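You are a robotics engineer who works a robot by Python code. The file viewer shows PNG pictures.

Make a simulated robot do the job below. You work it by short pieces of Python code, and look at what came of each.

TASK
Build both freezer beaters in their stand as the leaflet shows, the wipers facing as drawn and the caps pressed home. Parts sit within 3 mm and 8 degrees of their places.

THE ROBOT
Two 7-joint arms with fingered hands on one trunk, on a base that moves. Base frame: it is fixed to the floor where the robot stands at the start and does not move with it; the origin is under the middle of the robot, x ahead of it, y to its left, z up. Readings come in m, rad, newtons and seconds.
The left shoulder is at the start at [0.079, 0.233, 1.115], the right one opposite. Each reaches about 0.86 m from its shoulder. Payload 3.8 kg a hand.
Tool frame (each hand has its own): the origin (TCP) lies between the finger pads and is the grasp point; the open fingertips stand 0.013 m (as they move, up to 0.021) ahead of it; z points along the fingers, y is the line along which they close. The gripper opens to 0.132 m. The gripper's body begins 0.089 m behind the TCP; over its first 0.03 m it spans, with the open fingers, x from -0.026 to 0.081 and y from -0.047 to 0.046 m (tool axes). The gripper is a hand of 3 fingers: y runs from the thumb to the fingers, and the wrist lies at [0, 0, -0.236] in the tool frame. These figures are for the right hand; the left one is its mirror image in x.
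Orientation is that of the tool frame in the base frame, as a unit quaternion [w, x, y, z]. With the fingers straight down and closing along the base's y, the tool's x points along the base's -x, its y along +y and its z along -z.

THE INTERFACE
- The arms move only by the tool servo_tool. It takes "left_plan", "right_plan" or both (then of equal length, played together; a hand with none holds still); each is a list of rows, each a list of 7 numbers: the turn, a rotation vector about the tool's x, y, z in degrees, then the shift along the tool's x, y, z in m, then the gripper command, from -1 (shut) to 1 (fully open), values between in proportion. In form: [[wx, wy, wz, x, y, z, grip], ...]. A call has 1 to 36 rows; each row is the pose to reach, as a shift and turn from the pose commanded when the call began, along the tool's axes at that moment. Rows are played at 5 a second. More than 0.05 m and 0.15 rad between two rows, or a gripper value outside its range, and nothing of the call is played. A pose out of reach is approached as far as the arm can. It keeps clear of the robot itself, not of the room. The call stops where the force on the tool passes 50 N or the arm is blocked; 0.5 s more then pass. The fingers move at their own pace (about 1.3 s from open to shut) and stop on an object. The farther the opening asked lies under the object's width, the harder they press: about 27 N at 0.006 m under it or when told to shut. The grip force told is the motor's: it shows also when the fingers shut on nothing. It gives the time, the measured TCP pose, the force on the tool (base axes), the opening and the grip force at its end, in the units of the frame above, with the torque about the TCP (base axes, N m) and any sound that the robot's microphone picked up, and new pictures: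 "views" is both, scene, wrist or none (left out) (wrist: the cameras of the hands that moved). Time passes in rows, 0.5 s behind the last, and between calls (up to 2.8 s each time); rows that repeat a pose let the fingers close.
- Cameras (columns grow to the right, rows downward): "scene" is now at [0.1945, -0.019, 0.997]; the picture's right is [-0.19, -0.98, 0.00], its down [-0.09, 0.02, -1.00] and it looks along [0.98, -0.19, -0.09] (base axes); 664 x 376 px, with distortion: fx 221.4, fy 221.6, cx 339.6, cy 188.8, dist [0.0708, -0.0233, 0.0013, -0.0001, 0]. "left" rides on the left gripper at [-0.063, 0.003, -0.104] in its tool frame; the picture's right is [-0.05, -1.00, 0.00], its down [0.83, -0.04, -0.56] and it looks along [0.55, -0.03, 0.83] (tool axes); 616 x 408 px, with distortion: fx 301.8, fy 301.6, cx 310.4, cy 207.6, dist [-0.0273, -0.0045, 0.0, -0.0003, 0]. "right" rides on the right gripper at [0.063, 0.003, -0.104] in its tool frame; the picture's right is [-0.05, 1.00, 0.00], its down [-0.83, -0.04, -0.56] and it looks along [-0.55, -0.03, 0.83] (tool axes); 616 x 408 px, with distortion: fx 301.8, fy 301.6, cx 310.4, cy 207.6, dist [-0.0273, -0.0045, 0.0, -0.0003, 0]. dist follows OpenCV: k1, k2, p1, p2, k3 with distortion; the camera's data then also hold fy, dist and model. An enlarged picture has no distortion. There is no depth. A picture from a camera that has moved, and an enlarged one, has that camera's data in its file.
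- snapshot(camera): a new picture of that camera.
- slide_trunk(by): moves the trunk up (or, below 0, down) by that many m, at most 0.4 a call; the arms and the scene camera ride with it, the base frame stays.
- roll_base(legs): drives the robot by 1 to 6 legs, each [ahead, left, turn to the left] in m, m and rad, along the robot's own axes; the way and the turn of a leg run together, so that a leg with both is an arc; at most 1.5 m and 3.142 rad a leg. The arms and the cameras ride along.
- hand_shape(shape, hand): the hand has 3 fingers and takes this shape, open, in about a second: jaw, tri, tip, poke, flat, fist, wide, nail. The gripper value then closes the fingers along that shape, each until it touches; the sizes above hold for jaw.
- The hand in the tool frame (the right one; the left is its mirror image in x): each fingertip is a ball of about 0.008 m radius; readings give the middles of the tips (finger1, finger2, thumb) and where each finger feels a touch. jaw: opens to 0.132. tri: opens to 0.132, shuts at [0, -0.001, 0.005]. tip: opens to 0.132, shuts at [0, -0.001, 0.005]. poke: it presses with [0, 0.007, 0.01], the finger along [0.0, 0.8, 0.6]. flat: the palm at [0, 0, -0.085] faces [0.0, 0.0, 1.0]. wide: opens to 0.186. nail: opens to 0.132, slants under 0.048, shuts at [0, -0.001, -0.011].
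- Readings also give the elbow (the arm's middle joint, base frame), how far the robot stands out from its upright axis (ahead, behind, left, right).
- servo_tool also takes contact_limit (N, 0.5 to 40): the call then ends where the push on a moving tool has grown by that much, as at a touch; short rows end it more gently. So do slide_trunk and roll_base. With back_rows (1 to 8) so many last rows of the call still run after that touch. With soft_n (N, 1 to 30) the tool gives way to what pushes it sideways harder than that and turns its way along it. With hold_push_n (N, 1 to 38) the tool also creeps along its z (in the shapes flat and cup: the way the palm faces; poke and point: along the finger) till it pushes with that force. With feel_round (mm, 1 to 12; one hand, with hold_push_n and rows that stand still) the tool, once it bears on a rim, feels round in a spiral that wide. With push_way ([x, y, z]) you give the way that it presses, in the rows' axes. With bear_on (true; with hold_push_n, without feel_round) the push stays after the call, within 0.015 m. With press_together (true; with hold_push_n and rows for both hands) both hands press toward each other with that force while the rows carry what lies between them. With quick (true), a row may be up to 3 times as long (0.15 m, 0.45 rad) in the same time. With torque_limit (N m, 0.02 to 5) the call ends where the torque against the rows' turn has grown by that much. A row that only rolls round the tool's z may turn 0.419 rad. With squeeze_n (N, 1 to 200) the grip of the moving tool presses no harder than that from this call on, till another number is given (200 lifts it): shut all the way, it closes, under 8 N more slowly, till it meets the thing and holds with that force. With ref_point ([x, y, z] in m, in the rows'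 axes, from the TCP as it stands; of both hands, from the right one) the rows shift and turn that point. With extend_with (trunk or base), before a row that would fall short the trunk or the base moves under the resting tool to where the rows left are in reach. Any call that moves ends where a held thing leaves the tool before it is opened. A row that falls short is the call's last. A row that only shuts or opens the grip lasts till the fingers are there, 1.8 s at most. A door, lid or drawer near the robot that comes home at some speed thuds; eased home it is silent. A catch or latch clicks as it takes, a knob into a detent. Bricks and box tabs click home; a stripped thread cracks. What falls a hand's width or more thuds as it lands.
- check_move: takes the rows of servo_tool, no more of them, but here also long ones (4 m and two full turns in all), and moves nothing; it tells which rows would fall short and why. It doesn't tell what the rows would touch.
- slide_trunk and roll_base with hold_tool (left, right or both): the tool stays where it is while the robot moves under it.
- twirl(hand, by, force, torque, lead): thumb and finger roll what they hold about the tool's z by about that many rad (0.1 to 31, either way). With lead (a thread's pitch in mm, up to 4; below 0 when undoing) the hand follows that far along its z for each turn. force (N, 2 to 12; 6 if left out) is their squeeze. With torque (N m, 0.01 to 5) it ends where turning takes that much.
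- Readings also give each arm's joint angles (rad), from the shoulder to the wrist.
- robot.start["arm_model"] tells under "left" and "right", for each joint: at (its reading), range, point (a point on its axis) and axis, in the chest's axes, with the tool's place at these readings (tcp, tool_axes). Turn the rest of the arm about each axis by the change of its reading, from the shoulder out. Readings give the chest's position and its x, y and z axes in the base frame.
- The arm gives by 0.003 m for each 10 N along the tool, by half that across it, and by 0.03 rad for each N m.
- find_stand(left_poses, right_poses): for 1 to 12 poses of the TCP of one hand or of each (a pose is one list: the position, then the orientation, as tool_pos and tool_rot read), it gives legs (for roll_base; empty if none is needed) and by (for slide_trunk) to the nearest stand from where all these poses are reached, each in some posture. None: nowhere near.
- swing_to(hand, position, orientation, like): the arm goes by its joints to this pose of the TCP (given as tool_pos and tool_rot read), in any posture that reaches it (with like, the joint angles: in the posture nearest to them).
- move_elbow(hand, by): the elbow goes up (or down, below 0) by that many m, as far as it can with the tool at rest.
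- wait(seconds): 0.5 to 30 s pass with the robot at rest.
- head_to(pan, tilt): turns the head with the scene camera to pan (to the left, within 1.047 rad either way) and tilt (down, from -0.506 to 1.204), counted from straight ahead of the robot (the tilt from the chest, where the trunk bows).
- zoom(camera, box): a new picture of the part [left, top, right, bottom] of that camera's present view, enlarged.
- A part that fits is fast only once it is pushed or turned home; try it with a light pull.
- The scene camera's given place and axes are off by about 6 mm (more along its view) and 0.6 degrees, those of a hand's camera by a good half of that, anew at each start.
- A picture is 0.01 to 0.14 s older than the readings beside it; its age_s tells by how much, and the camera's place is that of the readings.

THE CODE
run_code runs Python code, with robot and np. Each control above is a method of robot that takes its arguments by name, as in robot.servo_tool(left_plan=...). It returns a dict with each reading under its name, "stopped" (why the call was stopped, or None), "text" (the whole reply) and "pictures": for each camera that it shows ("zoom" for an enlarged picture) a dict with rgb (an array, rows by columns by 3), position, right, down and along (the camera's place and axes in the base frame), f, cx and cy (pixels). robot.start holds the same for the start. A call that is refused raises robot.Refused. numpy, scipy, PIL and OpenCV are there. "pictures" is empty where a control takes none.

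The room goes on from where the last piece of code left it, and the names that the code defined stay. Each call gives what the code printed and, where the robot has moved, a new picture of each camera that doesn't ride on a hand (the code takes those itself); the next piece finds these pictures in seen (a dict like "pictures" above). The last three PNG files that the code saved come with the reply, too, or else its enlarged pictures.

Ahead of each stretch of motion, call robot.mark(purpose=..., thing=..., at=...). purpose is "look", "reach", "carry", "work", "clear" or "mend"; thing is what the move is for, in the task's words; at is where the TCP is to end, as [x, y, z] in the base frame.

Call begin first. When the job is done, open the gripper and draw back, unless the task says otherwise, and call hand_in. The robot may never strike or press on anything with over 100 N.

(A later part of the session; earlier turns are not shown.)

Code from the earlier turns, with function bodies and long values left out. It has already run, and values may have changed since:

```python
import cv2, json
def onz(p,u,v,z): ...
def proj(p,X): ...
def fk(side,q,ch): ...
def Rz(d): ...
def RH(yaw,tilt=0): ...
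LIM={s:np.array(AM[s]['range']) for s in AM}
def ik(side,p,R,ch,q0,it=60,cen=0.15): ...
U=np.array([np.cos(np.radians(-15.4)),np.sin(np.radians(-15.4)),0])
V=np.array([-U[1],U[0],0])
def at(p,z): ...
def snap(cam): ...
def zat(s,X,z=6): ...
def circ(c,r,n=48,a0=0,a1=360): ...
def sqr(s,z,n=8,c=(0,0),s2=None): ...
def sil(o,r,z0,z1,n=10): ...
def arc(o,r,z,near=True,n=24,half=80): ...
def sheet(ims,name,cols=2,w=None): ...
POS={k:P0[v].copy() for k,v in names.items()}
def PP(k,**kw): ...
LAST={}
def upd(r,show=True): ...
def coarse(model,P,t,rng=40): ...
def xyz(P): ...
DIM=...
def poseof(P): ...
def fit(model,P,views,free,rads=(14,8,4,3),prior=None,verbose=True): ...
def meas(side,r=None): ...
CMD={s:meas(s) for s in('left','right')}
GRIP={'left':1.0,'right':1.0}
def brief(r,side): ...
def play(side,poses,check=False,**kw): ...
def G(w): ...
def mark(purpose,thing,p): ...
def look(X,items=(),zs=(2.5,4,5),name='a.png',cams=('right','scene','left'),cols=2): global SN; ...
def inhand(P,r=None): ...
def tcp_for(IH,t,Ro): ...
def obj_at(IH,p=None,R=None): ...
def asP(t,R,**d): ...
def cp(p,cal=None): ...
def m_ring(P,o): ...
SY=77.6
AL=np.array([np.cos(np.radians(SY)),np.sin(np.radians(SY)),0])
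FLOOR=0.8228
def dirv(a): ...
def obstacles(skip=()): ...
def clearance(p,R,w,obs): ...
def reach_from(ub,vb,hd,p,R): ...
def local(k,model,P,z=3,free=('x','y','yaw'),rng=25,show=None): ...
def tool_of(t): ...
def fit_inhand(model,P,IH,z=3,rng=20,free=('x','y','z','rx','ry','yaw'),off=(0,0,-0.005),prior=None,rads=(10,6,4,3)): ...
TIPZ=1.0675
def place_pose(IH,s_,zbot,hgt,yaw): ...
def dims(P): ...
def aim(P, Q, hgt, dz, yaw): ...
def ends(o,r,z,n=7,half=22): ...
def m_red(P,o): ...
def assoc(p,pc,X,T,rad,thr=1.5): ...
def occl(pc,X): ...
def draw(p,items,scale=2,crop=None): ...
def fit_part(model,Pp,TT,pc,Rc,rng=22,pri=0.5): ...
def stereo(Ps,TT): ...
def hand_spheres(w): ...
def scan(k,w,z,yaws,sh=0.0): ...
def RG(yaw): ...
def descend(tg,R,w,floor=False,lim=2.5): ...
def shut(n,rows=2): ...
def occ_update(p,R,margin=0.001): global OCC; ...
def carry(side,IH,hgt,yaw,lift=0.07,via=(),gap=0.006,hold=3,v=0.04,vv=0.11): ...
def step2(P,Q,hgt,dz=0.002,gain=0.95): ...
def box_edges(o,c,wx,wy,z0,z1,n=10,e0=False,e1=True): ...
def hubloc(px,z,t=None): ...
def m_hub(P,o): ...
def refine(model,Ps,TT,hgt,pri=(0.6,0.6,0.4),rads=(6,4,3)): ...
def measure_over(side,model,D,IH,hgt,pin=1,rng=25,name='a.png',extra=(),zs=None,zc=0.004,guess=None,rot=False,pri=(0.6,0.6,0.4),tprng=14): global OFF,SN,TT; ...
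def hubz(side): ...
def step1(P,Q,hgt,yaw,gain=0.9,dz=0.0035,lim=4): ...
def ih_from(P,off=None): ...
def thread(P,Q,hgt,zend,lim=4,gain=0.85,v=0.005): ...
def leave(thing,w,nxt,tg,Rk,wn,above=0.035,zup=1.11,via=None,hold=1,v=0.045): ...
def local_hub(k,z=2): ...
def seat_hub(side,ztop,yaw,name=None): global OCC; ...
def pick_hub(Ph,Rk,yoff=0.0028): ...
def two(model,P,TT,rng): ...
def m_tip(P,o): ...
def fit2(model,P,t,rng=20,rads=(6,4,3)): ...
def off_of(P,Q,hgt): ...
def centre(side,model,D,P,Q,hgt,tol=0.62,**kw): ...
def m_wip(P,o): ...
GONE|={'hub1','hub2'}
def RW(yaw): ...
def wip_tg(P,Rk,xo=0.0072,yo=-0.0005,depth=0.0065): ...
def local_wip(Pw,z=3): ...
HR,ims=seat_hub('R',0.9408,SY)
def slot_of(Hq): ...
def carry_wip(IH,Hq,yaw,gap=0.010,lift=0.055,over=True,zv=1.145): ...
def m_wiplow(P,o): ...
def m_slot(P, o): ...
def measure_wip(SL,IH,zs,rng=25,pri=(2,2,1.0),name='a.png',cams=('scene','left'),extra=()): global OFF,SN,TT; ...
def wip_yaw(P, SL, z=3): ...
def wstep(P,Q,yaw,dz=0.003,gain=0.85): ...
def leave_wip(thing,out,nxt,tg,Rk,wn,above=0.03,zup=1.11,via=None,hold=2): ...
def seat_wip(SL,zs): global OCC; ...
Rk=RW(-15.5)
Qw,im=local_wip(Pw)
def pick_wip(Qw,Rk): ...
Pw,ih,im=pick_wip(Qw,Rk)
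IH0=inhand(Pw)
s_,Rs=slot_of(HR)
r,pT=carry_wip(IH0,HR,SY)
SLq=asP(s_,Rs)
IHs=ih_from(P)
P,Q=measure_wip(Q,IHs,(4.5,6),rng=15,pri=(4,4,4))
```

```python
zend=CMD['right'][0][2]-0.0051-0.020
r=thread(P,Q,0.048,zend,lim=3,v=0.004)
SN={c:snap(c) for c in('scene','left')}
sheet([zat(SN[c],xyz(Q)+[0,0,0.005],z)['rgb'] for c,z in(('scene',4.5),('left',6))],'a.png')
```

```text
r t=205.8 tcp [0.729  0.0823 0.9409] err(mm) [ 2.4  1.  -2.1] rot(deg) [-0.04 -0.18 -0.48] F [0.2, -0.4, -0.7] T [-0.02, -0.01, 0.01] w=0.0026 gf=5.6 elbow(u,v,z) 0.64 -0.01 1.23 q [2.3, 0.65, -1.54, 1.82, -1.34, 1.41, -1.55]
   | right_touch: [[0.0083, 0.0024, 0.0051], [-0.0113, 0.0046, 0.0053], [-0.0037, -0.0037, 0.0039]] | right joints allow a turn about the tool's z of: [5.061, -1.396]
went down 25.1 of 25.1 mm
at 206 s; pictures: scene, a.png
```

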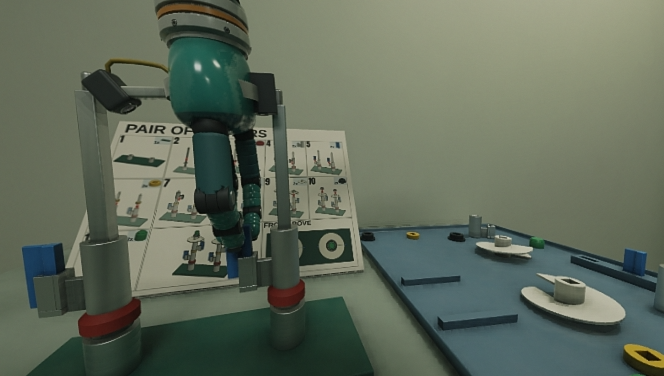

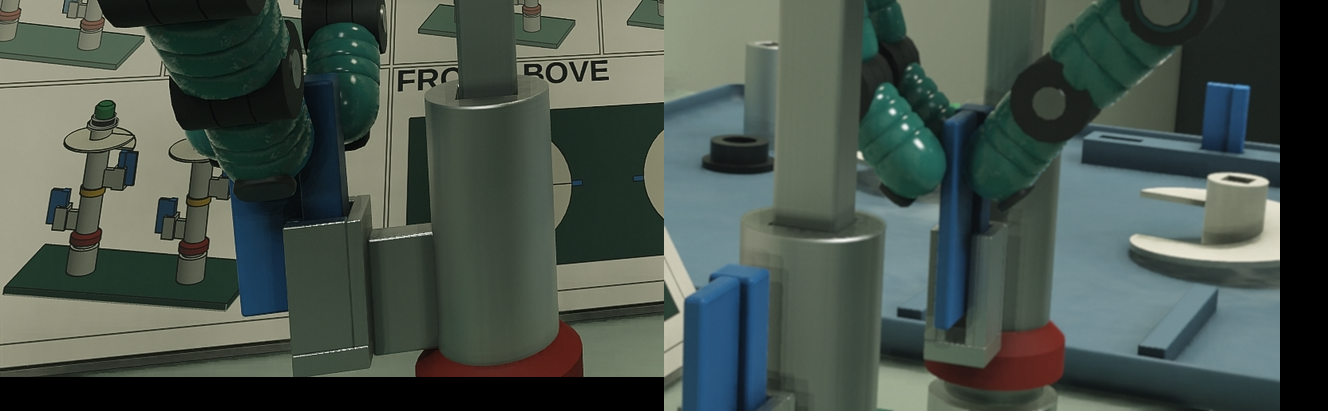

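```python
Rk=RH(-30); tg=at(POS['yel1'],FLOOR+0.0005)
SLR=Q
r=leave_wip('lower wiper of the right beater',np.zeros(3),'yellow spacer',tg,Rk,0.05,above=0.06,hold=1)
ims=seat_wip(SLR,(4.5,6))
Py,t=local('yel1',m_ring,dict(PP('yel1'),yaw=-30.,**DIM['yel'][1]),z=3)
sheet(ims+[draw(t,[(m_ring,Py)],1),snap('right')['rgb']],'a.png',2)
```

```text
r t=206.9 tcp [0.7291 0.0823 0.941 ] err(mm) [ 2.5  1.  -2. ] rot(deg) [-0.04 -0.18 -0.48] F [0.9, 0.0, 0.7] T [-0.02, 0.01, 0.02] w=0.0193 gf=0.1 elbow(u,v,z) 0.64 -0.01 1.23 q [2.3, 0.65, -1.54, 1.82, -1.34, 1.41, -1.55]
   | left_mean force: [-0.08, 0.25, 0.21] | right_mean force: [0.11, -0.34, -0.23] | right joints allow a turn about the tool's z of: [5.061, -1.396]
r t=212.4 tcp [ 0.5559 -0.2416  0.8829] err(mm) [-0.1  0.5 -0.4] rot(deg) [-0.02  0.36 -0.49] F [-0.3, 0.0, -0.1] T [-0.03, 0.01, 0.01] w=0.0489 gf=0.0 elbow(u,v,z) 0.41 -0.30 1.20 q [2.09, 1.88, -1.78, 2.43, -1.48, 1.3, -0.35]
   | right joints allow a turn about the tool's z of: [3.316, -2.618]
wiper top vs slot top: offset away -0.53 left 0.00 up 21.86 mm | lean away -3.28 left 0.85 deg | yaw-SY 1.36 | med 0.51 in 0.84
yel1 shift mm [ 0.8 -1.8  0. ]  x=0.5568 y=-0.2439 z=0.8326 yaw=-29.56 r=0.0152 h=0.0100 s=0.0129 _med=0.88 _n=116.00 _in=0.58
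at 212 s; pictures: scene, a.png
```

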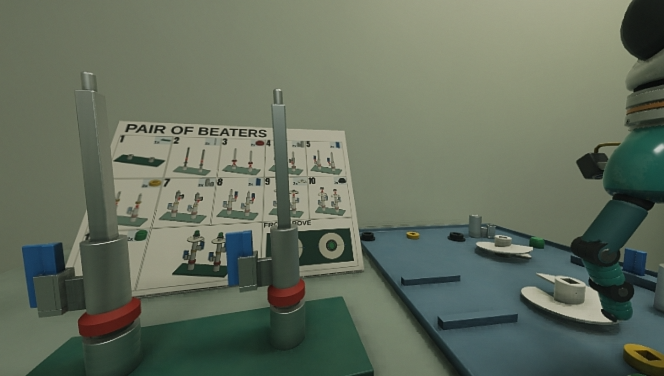

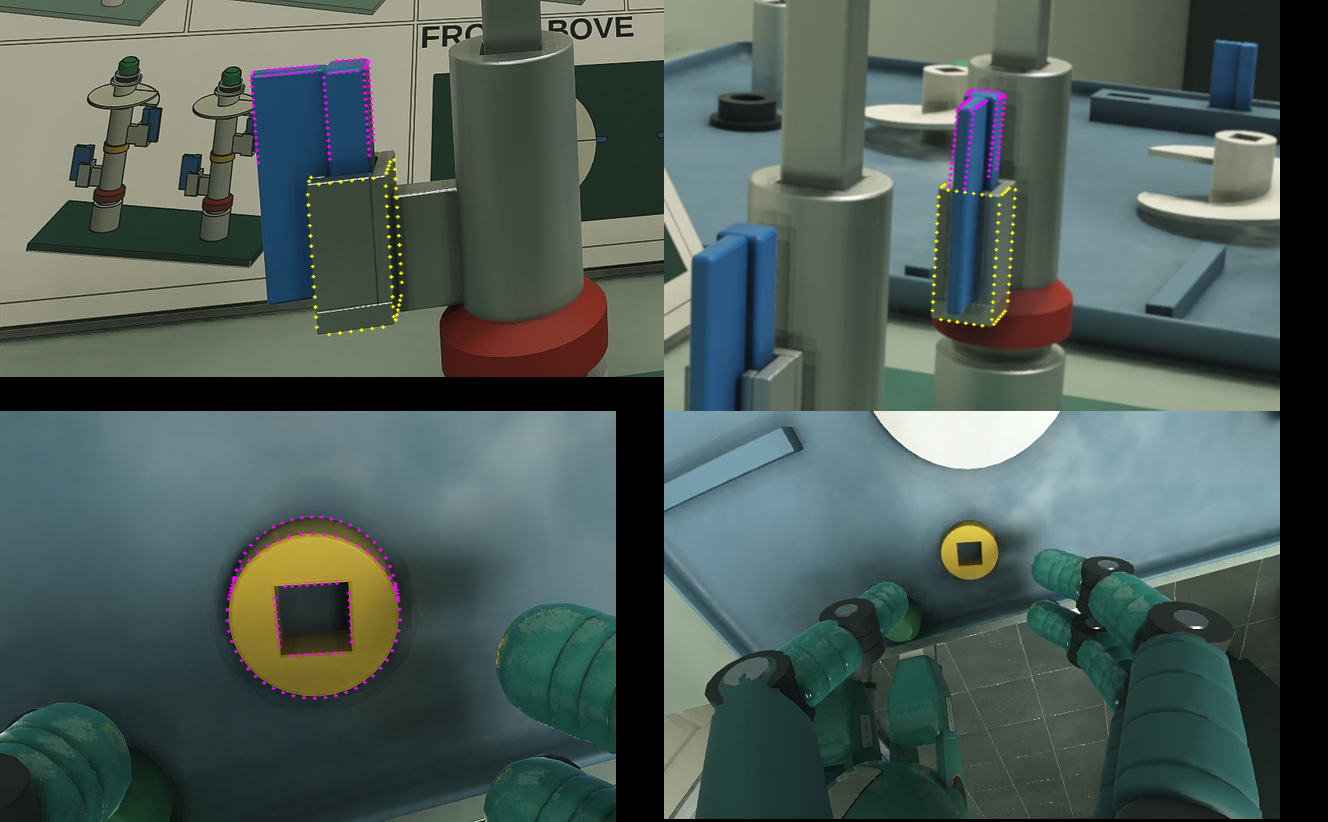

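```python
r=upd(robot.hand_shape(shape='nail',hand='right'),False); GRIP['right']=1.0; brief(r,'right')
Rk=RH(-29.6); c=xyz(Py); mark('reach','yellow spacer',at(c,FLOOR))
r=descend(at(c,FLOOR+0.0005),Rk,0.040,floor=True,lim=3)
s=snap('right'); pt,Rt=tool_of(s); occ_update(pt,Rt)
Py2,t=local('yel1',m_ring,Py,z=3); print('in hand',(Rt.T@(xyz(Py2)-pt)*1000).round(1),r['right_fingertips'])
sheet([draw(t,[(m_ring,Py2)],1),s['rgb']],'a.png',2)
```

```text
r t=213.3 tcp [ 0.5561 -0.2415  0.8834] err(mm) [0.1 0.6 0.1] rot(deg) [-0.16  0.28 -0.49] F [-0.5, 0.2, -0.5] T [0.01, -0.01, -0.03] w=0.1306 gf=0.0 elbow(u,v,z) 0.41 -0.30 1.20 q [2.09, 1.88, -1.78, 2.43, -1.47, 1.3, -0.35]
r t=217.1 tcp [ 0.5556 -0.2423  0.8213] err(mm) [0. 0. 0.] rot(deg) [0. 0. 0.] F [-0.3, -0.2, 0.5] T [0.01, 0.01, -0.01] w=0.0408 gf=0.0 elbow(u,v,z) 0.44 -0.30 1.19 q [1.93, 1.8, -1.84, 2.41, -1.65, 1.14, -0.3]
   | right joints allow a turn about the tool's z of: [3.142, -2.618] | stopped in row 16 (right hand): the force on the tool changed by as much as was asked; the commanded pose now lies on the row's line, as far along as the tool got
yel1 shift mm [-1.1  1.4  0. ]  x=0.5557 y=-0.2425 z=0.8326 yaw=-29.82 r=0.0152 h=0.0100 s=0.0129 _med=0.80 _n=116.00 _in=0.60
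in hand [  0.3   0.7 -10.5] [[0.0125, 0.0276, -0.0108], [-0.0123, 0.0286, -0.011], [-0.0005, -0.0292, -0.0117]]
at 217 s; pictures: scene, a.png
```

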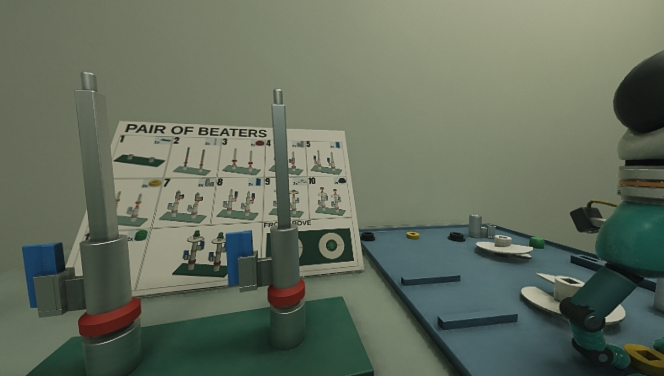

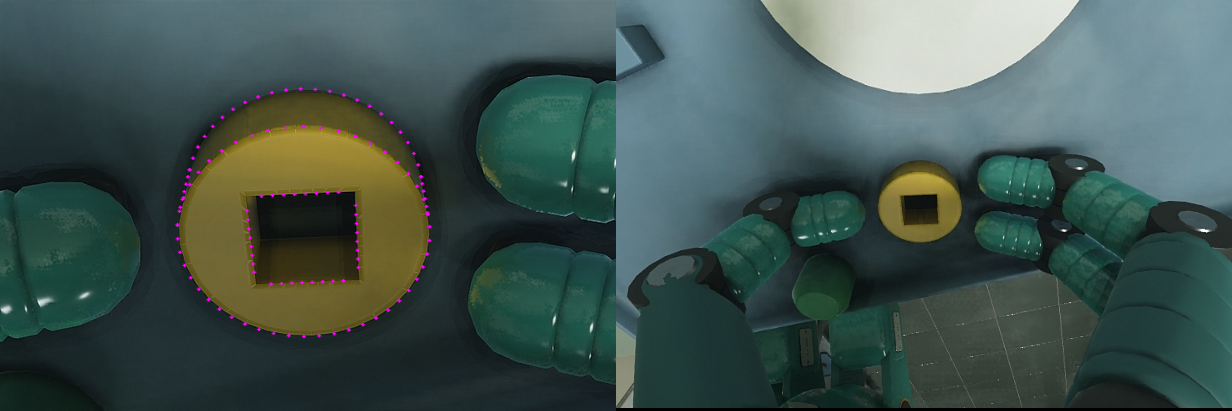

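```python
p0,R0=CMD['right']
r=play('right',[(p0,R0,G(0.040))]*2+[(p0,R0,-1.0)]*6,squeeze_n=8,hold_push_n=3.5)
CMD['right']=(at(p0,CMD['right'][0][2]),R0); print(r['right_fingertips'])
IH,im=fit_inhand(m_ring,Py2,inhand(Py2),z=3,rng=20)
sheet([im,snap('right')['rgb']],'a.png',2)
```

```text
r t=219.2 tcp [ 0.557  -0.2407  0.8208] err(mm) [0. 0. 0.] rot(deg) [0. 0. 0.] F [0.7, 1.0, 3.6] T [-0.01, -0.01, 0.01] w=0.0201 gf=7.9 elbow(u,v,z) 0.44 -0.30 1.19 q [1.93, 1.8, -1.84, 2.41, -1.66, 1.13, -0.3]
   | left_mean force: [-0.14, -0.08, 0.23] | right_mean force: [-0.38, -0.58, 3.26] | right_touch: [[0.008, 0.0108, -0.0067], [-0.0076, 0.0116, -0.0064], [0.0, -0.0185, -0.0106]] | right joints allow a turn about the tool's z of: [3.142, -2.618]
[[0.0117, 0.015, -0.0111], [-0.0118, 0.0153, -0.0108], [-0.0004, -0.0252, -0.0125]]
in hand: pos mm [-1.12 -2.29 -9.71] change deg [ 3.27 -0.75  1.34] axis [0.51 3.44] med 0.49 in 0.65
at 219 s; pictures: scene, a.png
```

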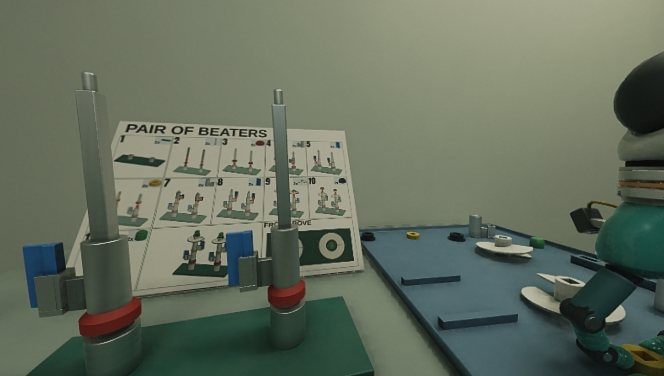

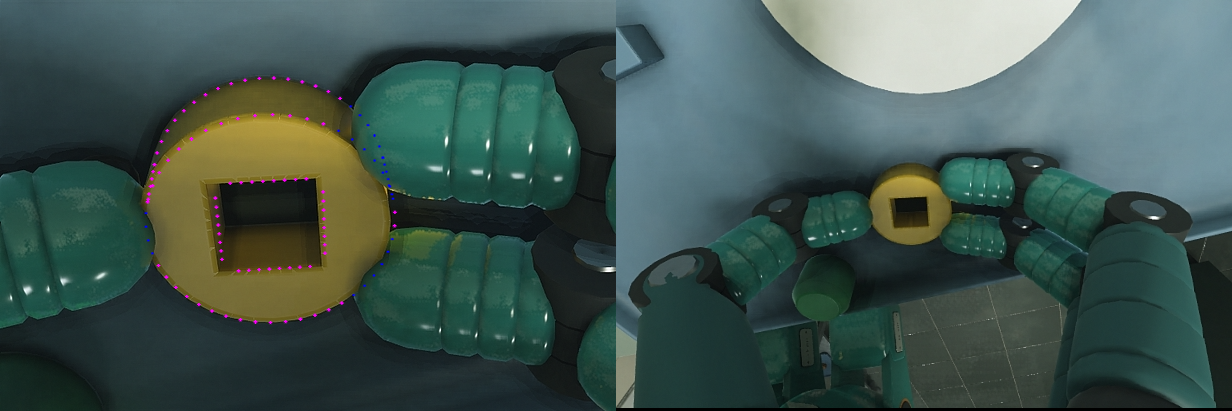

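```python
GONE.add('yel1'); DY=dict(r=0.0150,h=0.010,s=0.0135)
pT,RT=tcp_for(IH,at(POS['sockL'],TIPZ+0.016),Rz(SY-90)); mark('carry','yellow spacer',pT)
p0,R0=CMD['right']
r=play('right',[(p0+[0,0,z],R0,-1) for z in(0.004,0.011,0.019,0.027,0.035)]); print(r['right_fingertips'])
IH,im=fit_inhand(m_ring,dict(Py2,**DY),IH,z=3,rng=20)
sheet([im,snap('right')['rgb']],'a.png',2)
```

```text
r t=220.7 tcp [ 0.5568 -0.2405  0.8551] err(mm) [ 1.2  1.8 -0.7] rot(deg) [0. 0. 0.] F [-0.1, -0.8, -0.1] T [0.01, -0.02, -0.02] w=0.0186 gf=8.6 elbow(u,v,z) 0.42 -0.30 1.19 q [1.99, 1.85, -1.78, 2.42, -1.55, 1.22, -0.33]
   | right_touch: [[0.0071, 0.0098, -0.0054], [-0.007, 0.0107, -0.0056], [-0.0004, -0.0164, -0.0118]] | right joints allow a turn about the tool's z of: [3.316, -2.618]
[[0.0116, 0.0164, -0.0104], [-0.0116, 0.0148, -0.0107], [0.0005, -0.0241, -0.0131]]
in hand: pos mm [  0.38  -1.88 -11.82] change deg [-3.33  2.08 -1.46] axis [-1.51  0.12] med 0.60 in 0.73
at 221 s; pictures: scene, a.png
```

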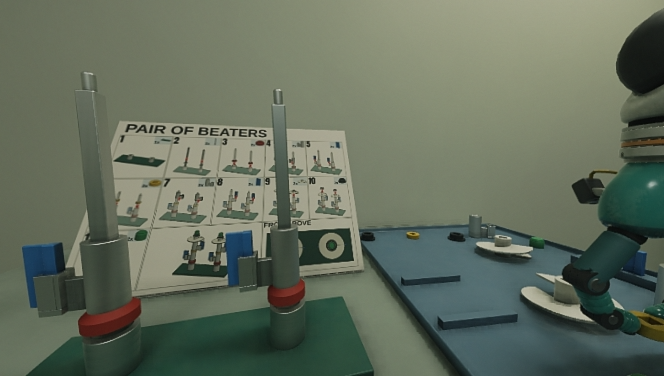

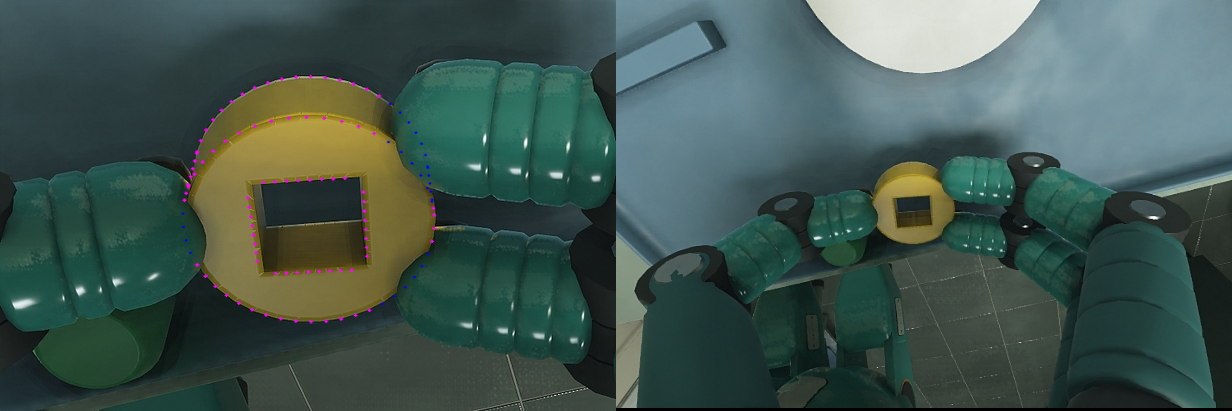

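```python
s=snap('scene'); t=zat(s,obj_at(IH)[0],6); s2=snap('left'); t2=zat(s2,obj_at(IH)[0],6)
sheet([x['rgb'] for x in(t,t2) if x is not None],'a.png',2)
```

```text
at 221 s; pictures: a.png
```

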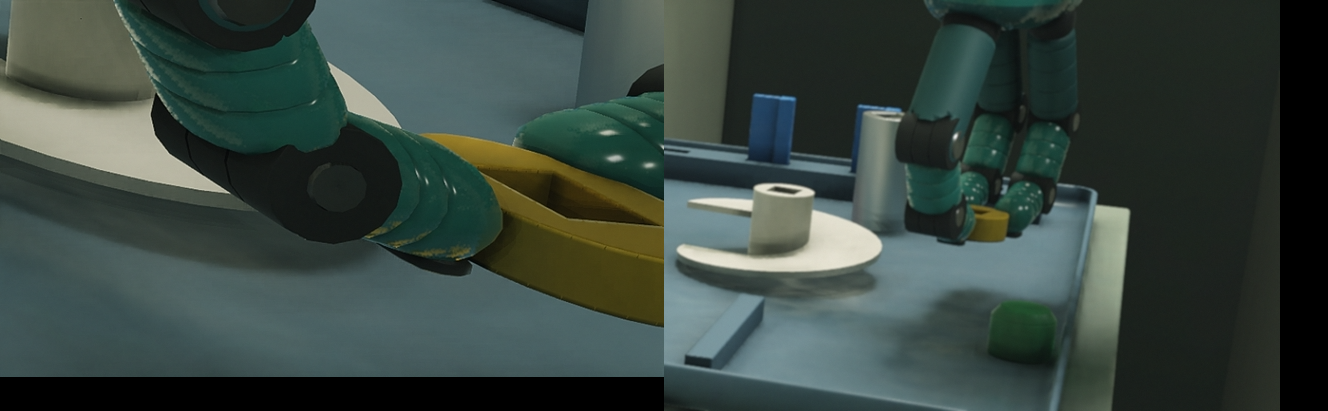

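```python
p0,R0=CMD['right']
r=carry('L',IH,0.010,SY-90,lift=0,via=[(p0+[0,0,0.045],0.0)],gap=0.006,hold=2)
IH,im=fit_inhand(m_ring,dict(Py2,**DY),IH,z=3,rng=20)
OFF=np.zeros(3); P,Q=measure_over('L',m_ring,DY,IH,0.010,rng=35,rot=True,extra=[im])
```

```text
r t=225.2 tcp [0.7467 0.1744 1.0723] err(mm) [0.4 0.7 0.6] rot(deg) [ 0.18 -0.05 -0.22] F [-0.2, -0.1, 0.2] T [0.02, -0.01, -0.01] w=0.0186 gf=7.8 elbow(u,v,z) 0.61 0.07 1.29 q [2.52, 0.43, -1.47, 1.3, -0.99, 1.6, -0.2]
   | left_mean force: [-0.35, -0.1, 0.36] | right_mean force: [-0.26, -0.34, -0.2] | right_touch: [[0.0073, 0.0094, -0.0053], [-0.0074, 0.0092, -0.0055], [0.0007, -0.0189, -0.0109]] | right joints allow a turn about the tool's z of: [3.491, -2.793]
in hand: pos mm [  0.34  -2.14 -11.13] change deg [1.08 0.32 5.1 ] axis [-1.89  1.05] med 0.44 in 0.70
side views turn it by [0.76 1.69 0.13]
tip away 0.40 left -0.02 up 0.11 ([0.96, 0.96]) | part fits [(0.47, 0.84), (0.65, 0.76)] dz views 0.36 | hand off [-0.3  1.2 -0.6]
bottom vs shoulder: offset away -1.30 left 1.58 up 18.08 mm | lean away 1.50 left -1.32 deg | yaw-SY -94.89 | med 0.47 in 0.84
at 225 s; pictures: scene, a.png
```

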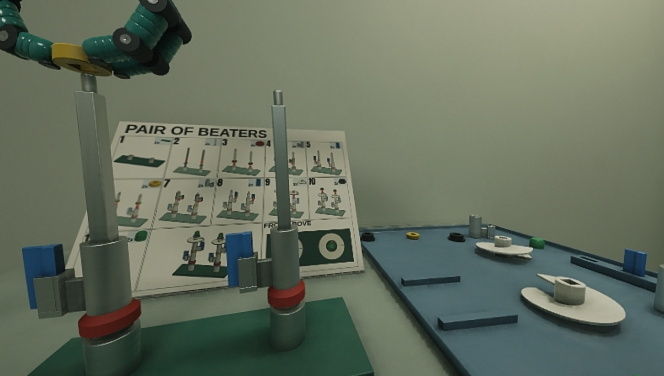

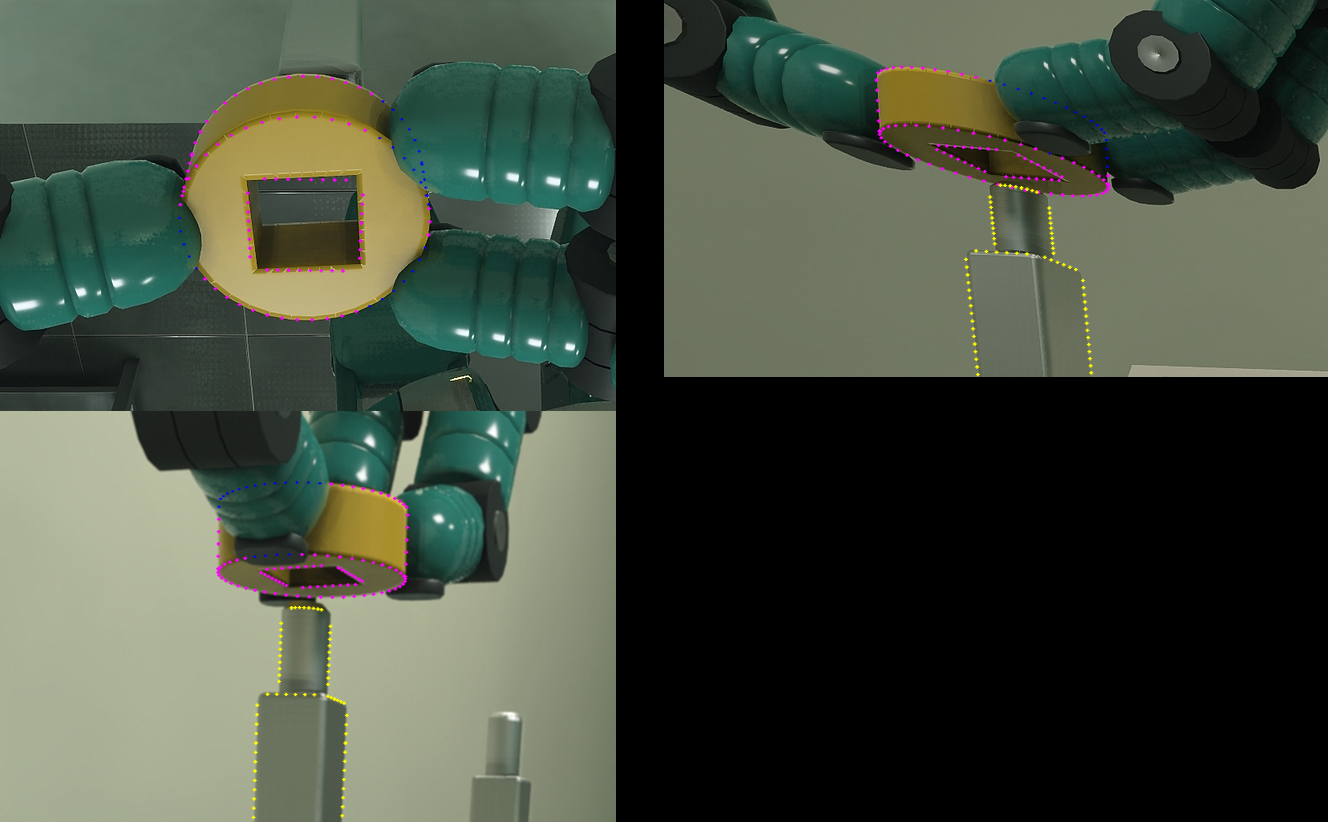

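```python
def rect(s,P,half=0.018,z=4,n=500,zz=0.0,t=None):
    # top-down rectified picture of the plane of P's top face, x up, y left
    c,R=poseof(P); t=t or zat(s,c,z); g=np.linspace(half,-half,n); X,Y=np.meshgrid(g,g,indexing='ij')
    W=np.c_[X.ravel(),Y.ravel(),np.full(n*n,zz)]@R.T+c; uv=proj(cp(t),W).astype(np.float32).reshape(n,n,2)
    return cv2.remap(np.ascontiguousarray(t['rgb']),uv[...,0],uv[...,1],cv2.INTER_CUBIC)
def grid(im,half,sq):
    im=im.copy(); n=im.shape[0]
    for v in(-sq/2,sq/2):
        k=int(round((half-v)/(2*half)*(n-1))); im[k,::4]=(255,0,255); im[::4,k]=(255,0,255)
    return im
s=snap('right'); pt,Rt=tool_of(s); Ph_=asP(*obj_at(IH,pt,Rt),**DY)
a=grid(rect(s,Ph_,z=4),0.018,0.0147)
b=grid(rect(SN['scene'],P,z=6,zz=-0.010),0.018,0.0147)
c=grid(rect(SN['left'],P,z=6,zz=-0.010),0.018,0.0147)
sheet([a,b,c],'a.png',3)
```

```text
at 225 s; pictures: a.png
```

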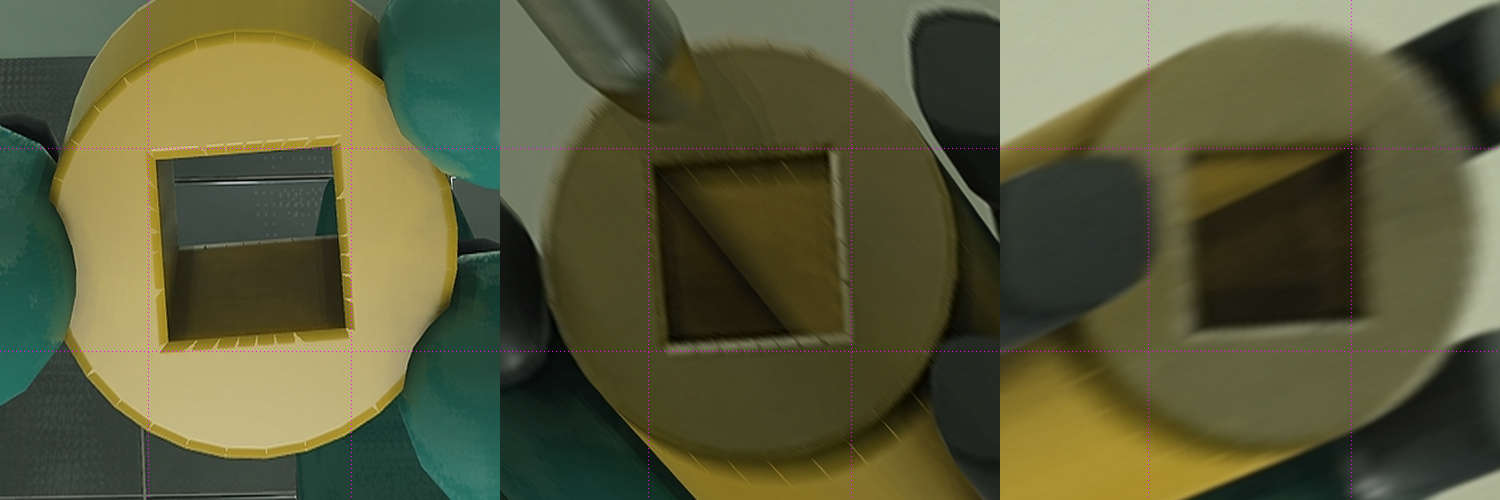

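```python
def hole_yaw(im,half,r0=0.0050,r1=0.0082):
    g=cv2.GaussianBlur(im.astype(np.float32).mean(2),(0,0),1.5); n=g.shape[0]; gy,gx=np.gradient(g)
    xs=np.linspace(half,-half,n); X,Y=np.meshgrid(xs,xs,indexing='ij'); GX,GY=-gy,-gx
    m=np.maximum(np.abs(X),np.abs(Y)); k=(m>r0)&(m<r1)&(np.minimum(np.abs(X),np.abs(Y))<0.0048)
    best=[]
    for a in np.arange(-12,12.01,0.2):
        c,s=np.cos(np.radians(a)),np.sin(np.radians(a)); x=c*X+s*Y; y=-s*X+c*Y; ga=c*GX+s*GY; gb=-s*GX+c*GY; tot=0
        for u,v,gg in((x,y,ga),(y,x,gb)):
            kk=(np.abs(v)<0.0048)&(np.abs(u)>r0)&(np.abs(u)<r1+0.001); b=np.round((u[kk]+half)/(2*half)*n).astype(int)
            tot+=((np.bincount(b,gg[kk])/np.maximum(np.bincount(b),20))**2).sum()
        best.append((tot,a))
    return max(best)[1]
print(hole_yaw(rect(s,Ph_,z=4),0.018),hole_yaw(rect(SN['scene'],P,z=6,zz=-0.010),0.018))
def m_yel(P,o):
    r,H,c=P['r'],P['h'],0.0007; E=sil(o,r,-H+c,-c,6)
    if o[2]>0: E+=[circ((0,0,0),r-c)]+sqr(0.0139,0)+[arc(o,r,-H+c)]
    elif o[2]<-0.011: E+=[arc(o,r-c*0.5,-H+c*0.3,False),arc(o,r-c,-H)]+sqr(0.0139,-H)+[arc(o,r-c*0.5,-c*0.3)]
    else: E+=[arc(o,r,0),arc(o,r,-H)]
    return E
IH=(IH[0],IH[1]@Rz(hole_yaw(rect(s,Ph_,z=4),0.018)))
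IH,im=fit_inhand(m_yel,dict(Py2,**DY),IH,z=3,rng=0,rads=(5,3,2))
Ph_=asP(*obj_at(IH,pt,Rt),**DY); print(hole_yaw(rect(s,Ph_,z=4),0.018))
P,Q=measure_over('L',m_yel,DY,IH,0.010,rng=35,rot=True,extra=[im])
```

```text
4.399999999999942 4.1999999999999424
in hand: pos mm [  1.03  -2.04 -12.04] change deg [-0.91  0.25  0.1 ] axis [-2.15  0.13] med 0.39 in 0.87
-0.20000000000004192
side views turn it by [1.51 2.42 0.04]
tip away 0.40 left -0.02 up 0.11 ([0.93, 0.94]) | part fits [(0.61, 0.65), (0.64, 0.8)] dz views 0.40 | hand off [-0.9  1.3 -1.4]
bottom vs shoulder: offset away -1.45 left 1.69 up 18.20 mm | lean away 3.16 left -2.31 deg | yaw-SY -90.66 | med 0.61 in 0.65
at 225 s; pictures: a.png
```

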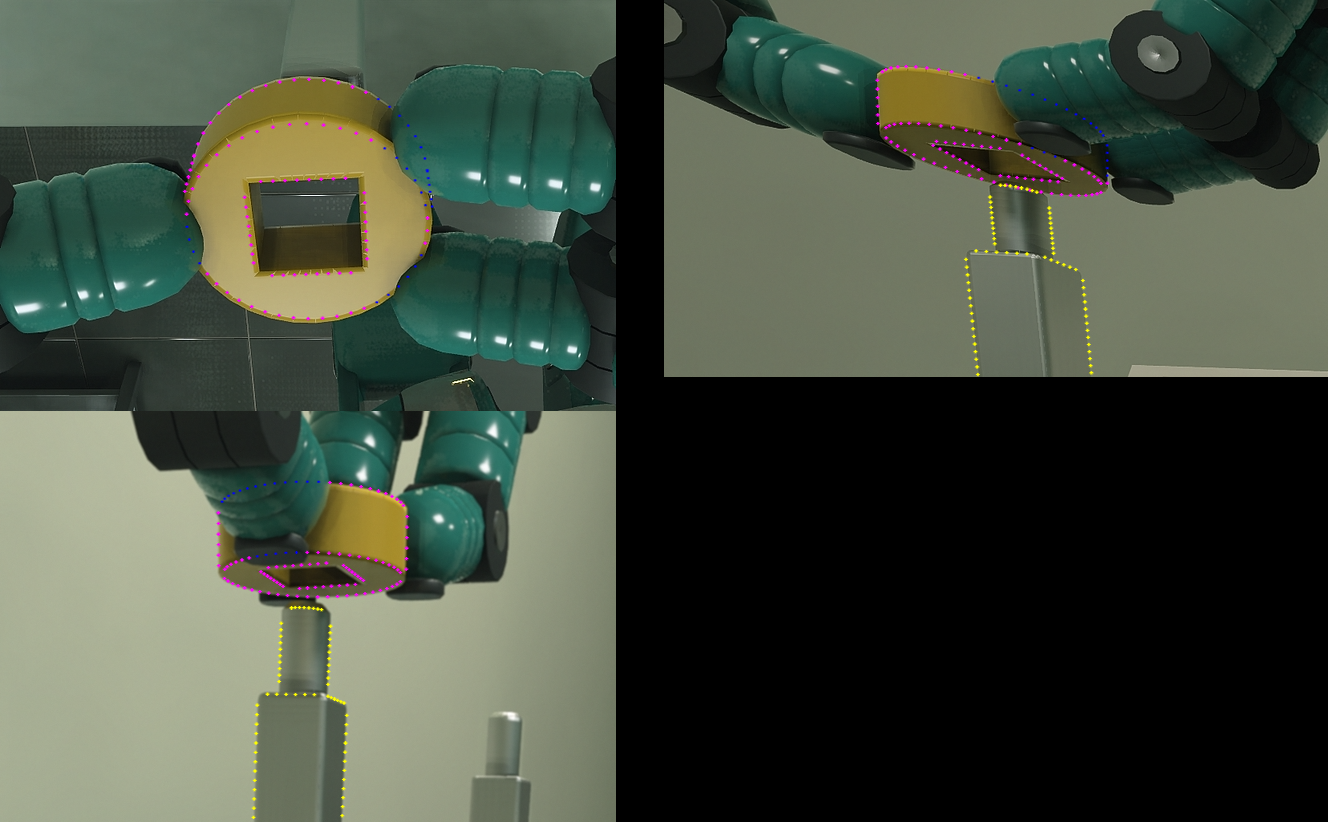

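```python
DY=dict(r=0.0150,h=0.0098,s=0.0137)
P,Q=measure_over('L',m_ring,DY,IH,0.010,rng=35,rot=True,name='b.png')
IHs=ih_from(P); r=step1(P,Q,0.010,SY-90,dz=0.003)
P,Q=measure_over('L',m_ring,DY,IHs,0.010,pin=0,rng=15,tprng=8,rot=True,zc=-0.004)
```

```text
side views turn it by [1.5  1.77 0.01]
tip away 0.40 left -0.02 up 0.11 ([0.93, 0.94]) | part fits [(0.45, 0.78), (0.34, 0.81)] dz views 0.33 | hand off [-1.   1.4 -1.6]
bottom vs shoulder: offset away -1.38 left 1.59 up 17.98 mm | lean away 2.20 left -1.67 deg | yaw-SY -90.80 | med 0.45 in 0.78
r t=227.6 tcp [0.7471 0.1735 1.0571] err(mm) [-0.2  1.5  0.3] rot(deg) [0.03 0.16 0.13] F [-0.1, 0.9, 0.8] T [-0.02, -0.02, -0.01] w=0.0185 gf=7.3 elbow(u,v,z) 0.61 0.08 1.28 q [2.52, 0.42, -1.49, 1.34, -1.03, 1.58, -0.18]
   | right_touch: [[0.0066, 0.0105, -0.0058], [-0.0068, 0.0097, -0.0064], [0.0009, -0.0164, -0.0114]] | right joints allow a turn about the tool's z of: [3.491, -2.967]
side views turn it by [ 0.38 -0.26 -0.01]
tip away 0.38 left -0.22 up 0.00 ([0.53, 1.0]) | part fits [(0.71, 0.76), (0.49, 0.76)] dz views 0.26 | hand off [-1.9  1.2 -2.3]
bottom vs shoulder: offset away -0.98 left 0.13 up 2.49 mm | lean away -0.17 left -0.47 deg | yaw-SY -90.00 | med 0.71 in 0.76
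at 228 s; pictures: scene, b.png, a.png
```

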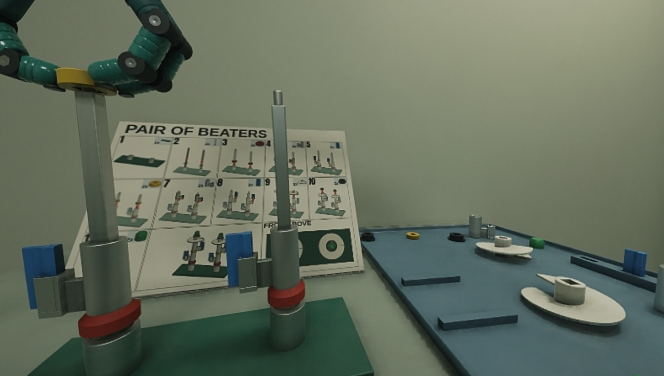

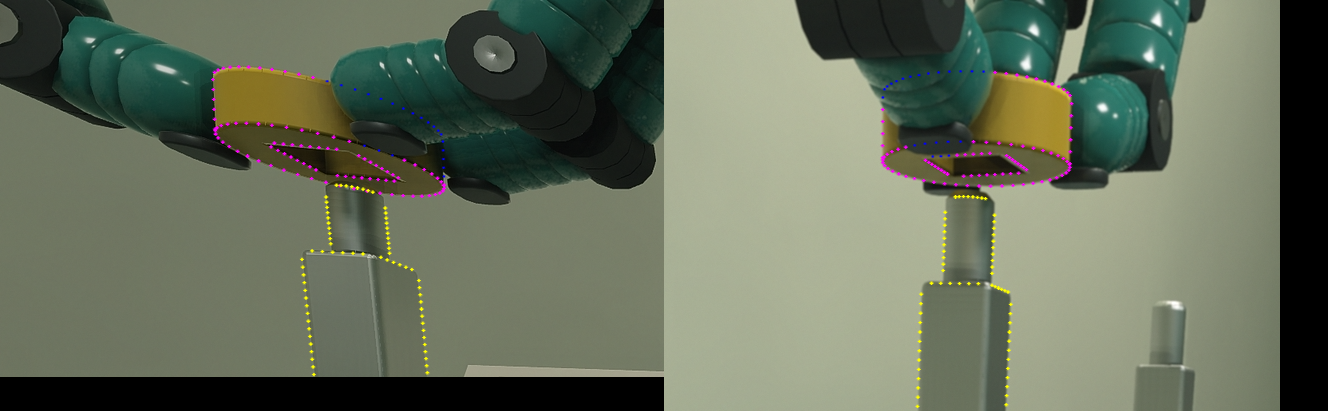

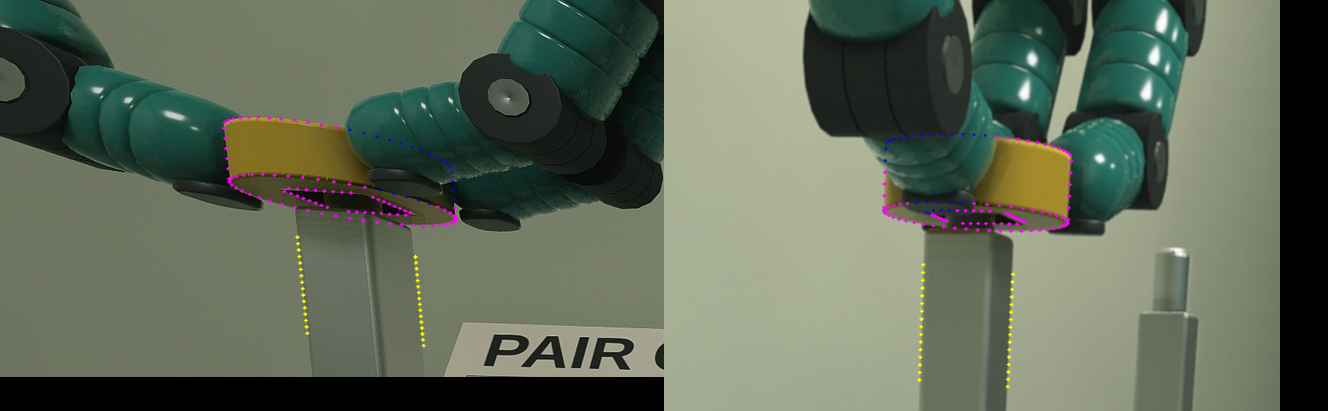

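```python
r=thread(P,Q,0.010,0.9870,lim=4,gain=0.85)
print(r['right_fingertips'])
look(at(POS['sockL'],0.99),zs=(2,2.5,3),cams=('right','scene','left'),cols=3);
```

```text
r t=232.0 tcp [0.7475 0.1729 0.9866] err(mm) [-0.6  1.2 -0.4] rot(deg) [-0.08  0.28  0.01] F [0.4, 0.0, -0.1] T [-0.01, 0.02, -0.01] w=0.0185 gf=7.8 elbow(u,v,z) 0.63 0.08 1.25 q [2.42, 0.4, -1.54, 1.44, -1.11, 1.46, -0.13]
   | right_touch: [[0.0073, 0.0113, -0.0061], [-0.0067, 0.0101, -0.0058], [0.0012, -0.0175, -0.011]] | right joints allow a turn about the tool's z of: [3.665, -2.967]
went down 69.8 of 69.8 mm
[[0.0119, 0.0158, -0.0094], [-0.0117, 0.0148, -0.0105], [-0.0002, -0.0239, -0.0121]]
at 232 s; pictures: scene, a.png
```

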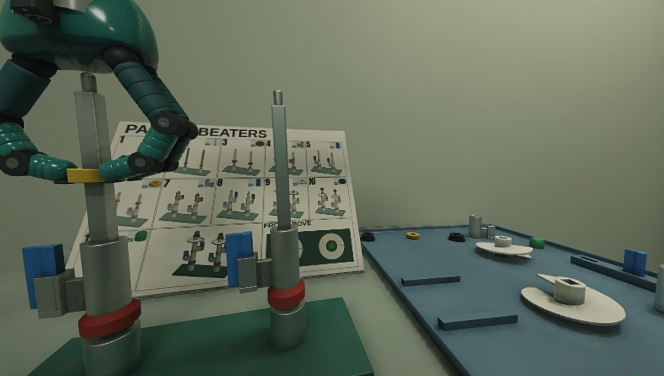

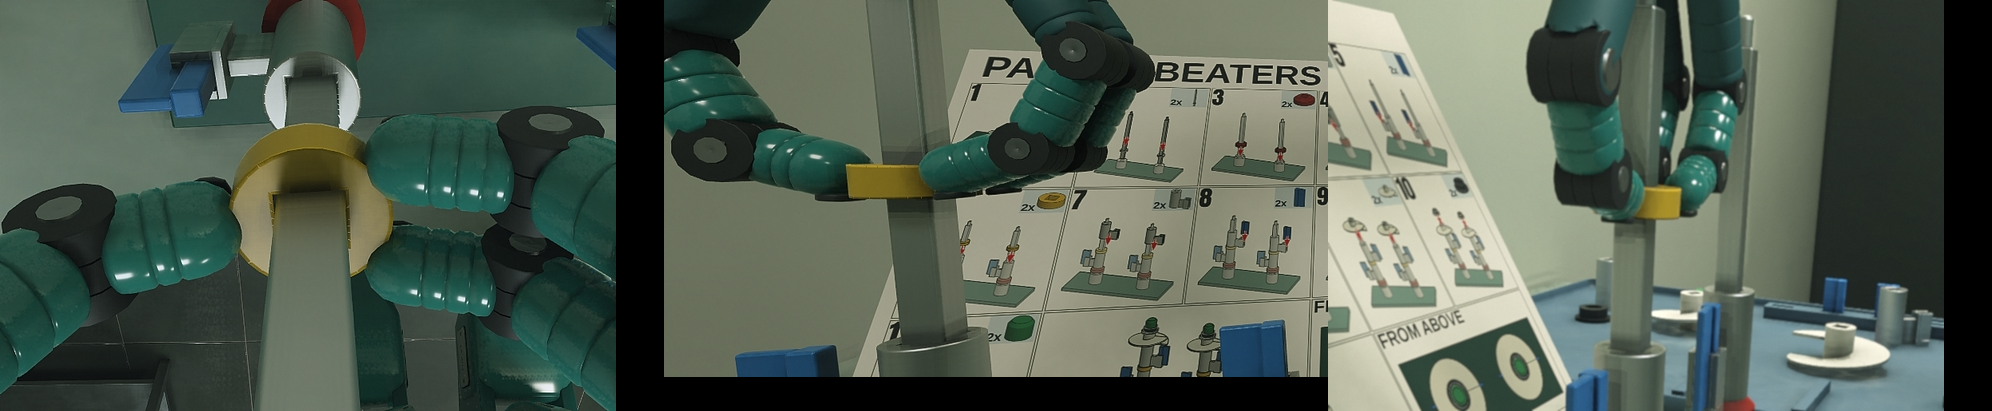

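```python
chN=(np.array(LAST['chest position']),np.array(LAST['chest axes']).T)
q0=np.array(LAST['right_joint angles']); print(fk('right',q0,chN)[0], meas('right')[0]); print(LIM['right'])
def stand(du=0,dv=0,dpsi=0,dz=0):
    x0,y0,h0=LAST['robot x, y, heading']; b=np.array([x0,y0,0]); c,C=chN
    return Rz(dpsi)@(c-b)+b+du*U+dv*V+[0,0,dz],Rz(dpsi)@C
T_={'yel2':(at(POS['yel2'],FLOOR),RH(-30)),'hub3':(at(POS['hub3'],0.8746),RH(20)),'hub4':(at(POS['hub4'],0.8746),RH(40)),
 'wip2':(at(POS['wip2'],0.868),RW(-15.5)),'wip3':(at(POS['wip3'],0.868),RW(-15.5)),'aug1':(at(POS['aug1'],0.86),RH(10)),'aug2':(at(POS['aug2'],0.86),RH(-30)),
 'blk1':(at(POS['blk1'],FLOOR),RH(-30)),'blk2':(at(POS['blk2'],FLOOR),RH(-30)),'grn1':(at(POS['grn1'],FLOOR),RH(0)),'grn2':(at(POS['grn2'],FLOOR),RH(75)),
 'Lhi':(at(POS['sockL'],1.15),RH(-12)),'Rhi':(at(POS['sockR'],1.15),RH(-12)),'Lh78':(at(POS['sockL'],1.15),RH(78)),'Rh78':(at(POS['sockR'],1.15),RH(78)),
 'Lwip':(at(POS['sockL'],1.04)-AL*0.044,RW(-102.4)),'Rwip':(at(POS['sockR'],1.04)-AL*0.044,RW(-102.4))}
qs=[q0,np.array([1.93,1.8,-1.84,2.41,-1.66,1.13,-0.3]),np.array([2.2,1.0,-1.6,1.0,-1.3,1.4,0.])]
def rr(p,R,ch):
    o=[ik('right',p,R,ch,q,it=50)[1:3] for q in qs]; ok=[m for e,m in o if e<0.002]
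    return '%.2f'%max(ok) if ok else 'X%02.0f'%(1000*min(e for e,m in o))
print(' '*22,' '.join('%5s'%k for k in T_))
for st in[(0,0,0,0),(0,0,0,-0.05),(0,0,0,-0.1),(0,0,0,-0.15),(0,-0.06,0,0),(0,-0.06,0,-0.05),(0,0,8,0),(0,0,8,-0.05),(0,-0.04,8,-0.03),(0,-0.1,0,0)]:
    print('%22s'%(st,),' '.join('%5s'%rr(p,R,stand(*st)) for p,R in T_.values()))
```

```text
[0.7471 0.173  0.9866] [0.7475 0.1729 0.9866]
[[-1.1519  2.9671]
 [-0.4014  2.5656]
 [-2.5656  2.5656]
 [ 0.0349  2.5133]
 [-2.8623  2.8623]
 [-2.0071  2.0071]
 [-3.002   3.002 ]]
                        yel2  hub3  hub4  wip2  wip3  aug1  aug2  blk1  blk2  grn1  grn2   Lhi   Rhi  Lh78  Rh78  Lwip  Rwip
          (0, 0, 0, 0)   X14  0.52   X27  0.62  0.65  0.40  0.64   X18   X03   X12  X112  0.25  0.27  0.24  0.25  0.45  0.43
      (0, 0, 0, -0.05)   X12  0.54   X29  0.56  0.52  0.41  0.55   X17  0.16   X20  X108  0.14  0.17  0.13  0.16  0.36  0.34
       (0, 0, 0, -0.1)   X13  0.47   X34  0.42  0.38  0.44  0.45   X17   X03   X12  X113   X03  0.07   X05  0.05  0.26  0.24
      (0, 0, 0, -0.15)   X18  0.31   X42  0.26  0.24  0.34  0.36   X23   X08  0.02  X130   X49   X12   X72   X15  0.15  0.14
      (0, -0.06, 0, 0)   X10  0.39   X13  0.49  0.62  0.35  0.65   X25  0.50   X13   X35  0.19  0.27  0.18  0.26  0.42  0.45
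  (0, -0.06, 0, -0.05)   X08  0.41   X15  0.50  0.49  0.35  0.56   X23  0.52   X21   X33   X06  0.17   X08  0.16  0.33  0.36
          (0, 0, 8, 0)  0.61  0.35   X05  0.39  0.55  0.31  0.68  0.56  0.64   X65   X85  0.27  0.25  0.26  0.24  0.46  0.42
      (0, 0, 8, -0.05)  0.54  0.30   X07  0.34  0.51  0.31  0.57  0.53  0.56   X70   X83  0.17  0.15  0.16  0.14  0.37  0.32
  (0, -0.04, 8, -0.03)  0.58  0.36  0.38  0.38  0.54  0.26  0.61  0.53  0.61   X78   X38  0.19  0.20  0.18  0.20  0.41  0.38
       (0, -0.1, 0, 0)   X12  0.33   X04  0.42  0.60  0.34  0.65   X32  0.59  0.00  0.01   X05  0.27   X05  0.25  0.39  0.45
at 232 s; pictures: none, as the robot has not moved
```

```python
sheet([snap('right')['rgb'],snap('left')['rgb']],'a.png',2)
print(robot.start['text'] if 'text' in robot.start else robot.start.keys())
```

```text
time_s: 0.0
left_tool_pos: [0.4897, 0.044, 1.061]
left_tool_rot: [0.0, 0.001, 1.0, 0.0]
left_wrist_force: [0.8, -1.2, 0.9]
left_ft_torque: [0.0, -0.02, 0.01]
left_width: 0.1319
left_grip_force: 0.2
left_shape: jaw
left_fingertips: [[-0.012, 0.0735, 0.0051], [0.0121, 0.074, 0.0048], [0.0006, -0.0749, 0.0039]]
left_joint angles: [2.238, 0.827, -1.236, 1.532, -1.237, 1.778, -0.318]
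left_elbow: [0.3743, 0.3084, 1.2251]
right_tool_pos: [0.2885, -0.235, 1.0753]
right_tool_rot: [0.0, 0.0, 1.0, 0.0]
right_wrist_force: [-0.3, -0.3, -0.4]
right_ft_torque: [0.02, 0.02, 0.01]
right_width: 0.1319
right_grip_force: 0.1
right_shape: jaw
right_fingertips: [[0.0131, 0.0738, 0.005], [-0.0118, 0.0739, 0.0047], [-0.0005, -0.0745, 0.0042]]
right_joint angles: [0.522, 2.327, 0.497, 2.271, -0.663, 1.47, 2.534]
right_elbow: [0.1046, -0.47, 1.3182]
trunk travel left (down, up): [-0.4, 0.082]
robot x, y, heading: [-0.0003, -0.0014, -0.001]
stands out: [0.578, 0.28, 0.374, 0.545]
chest position: [0.0333, -0.0001, 1.1003]
chest axes: [[0.9148, 0.0, -0.4039], [0.0, 1.0, 0.0], [0.4039, 0.0, 0.9148]]
head pan, tilt: [-0.195, 0.091]
at 232 s; pictures: a.png
```

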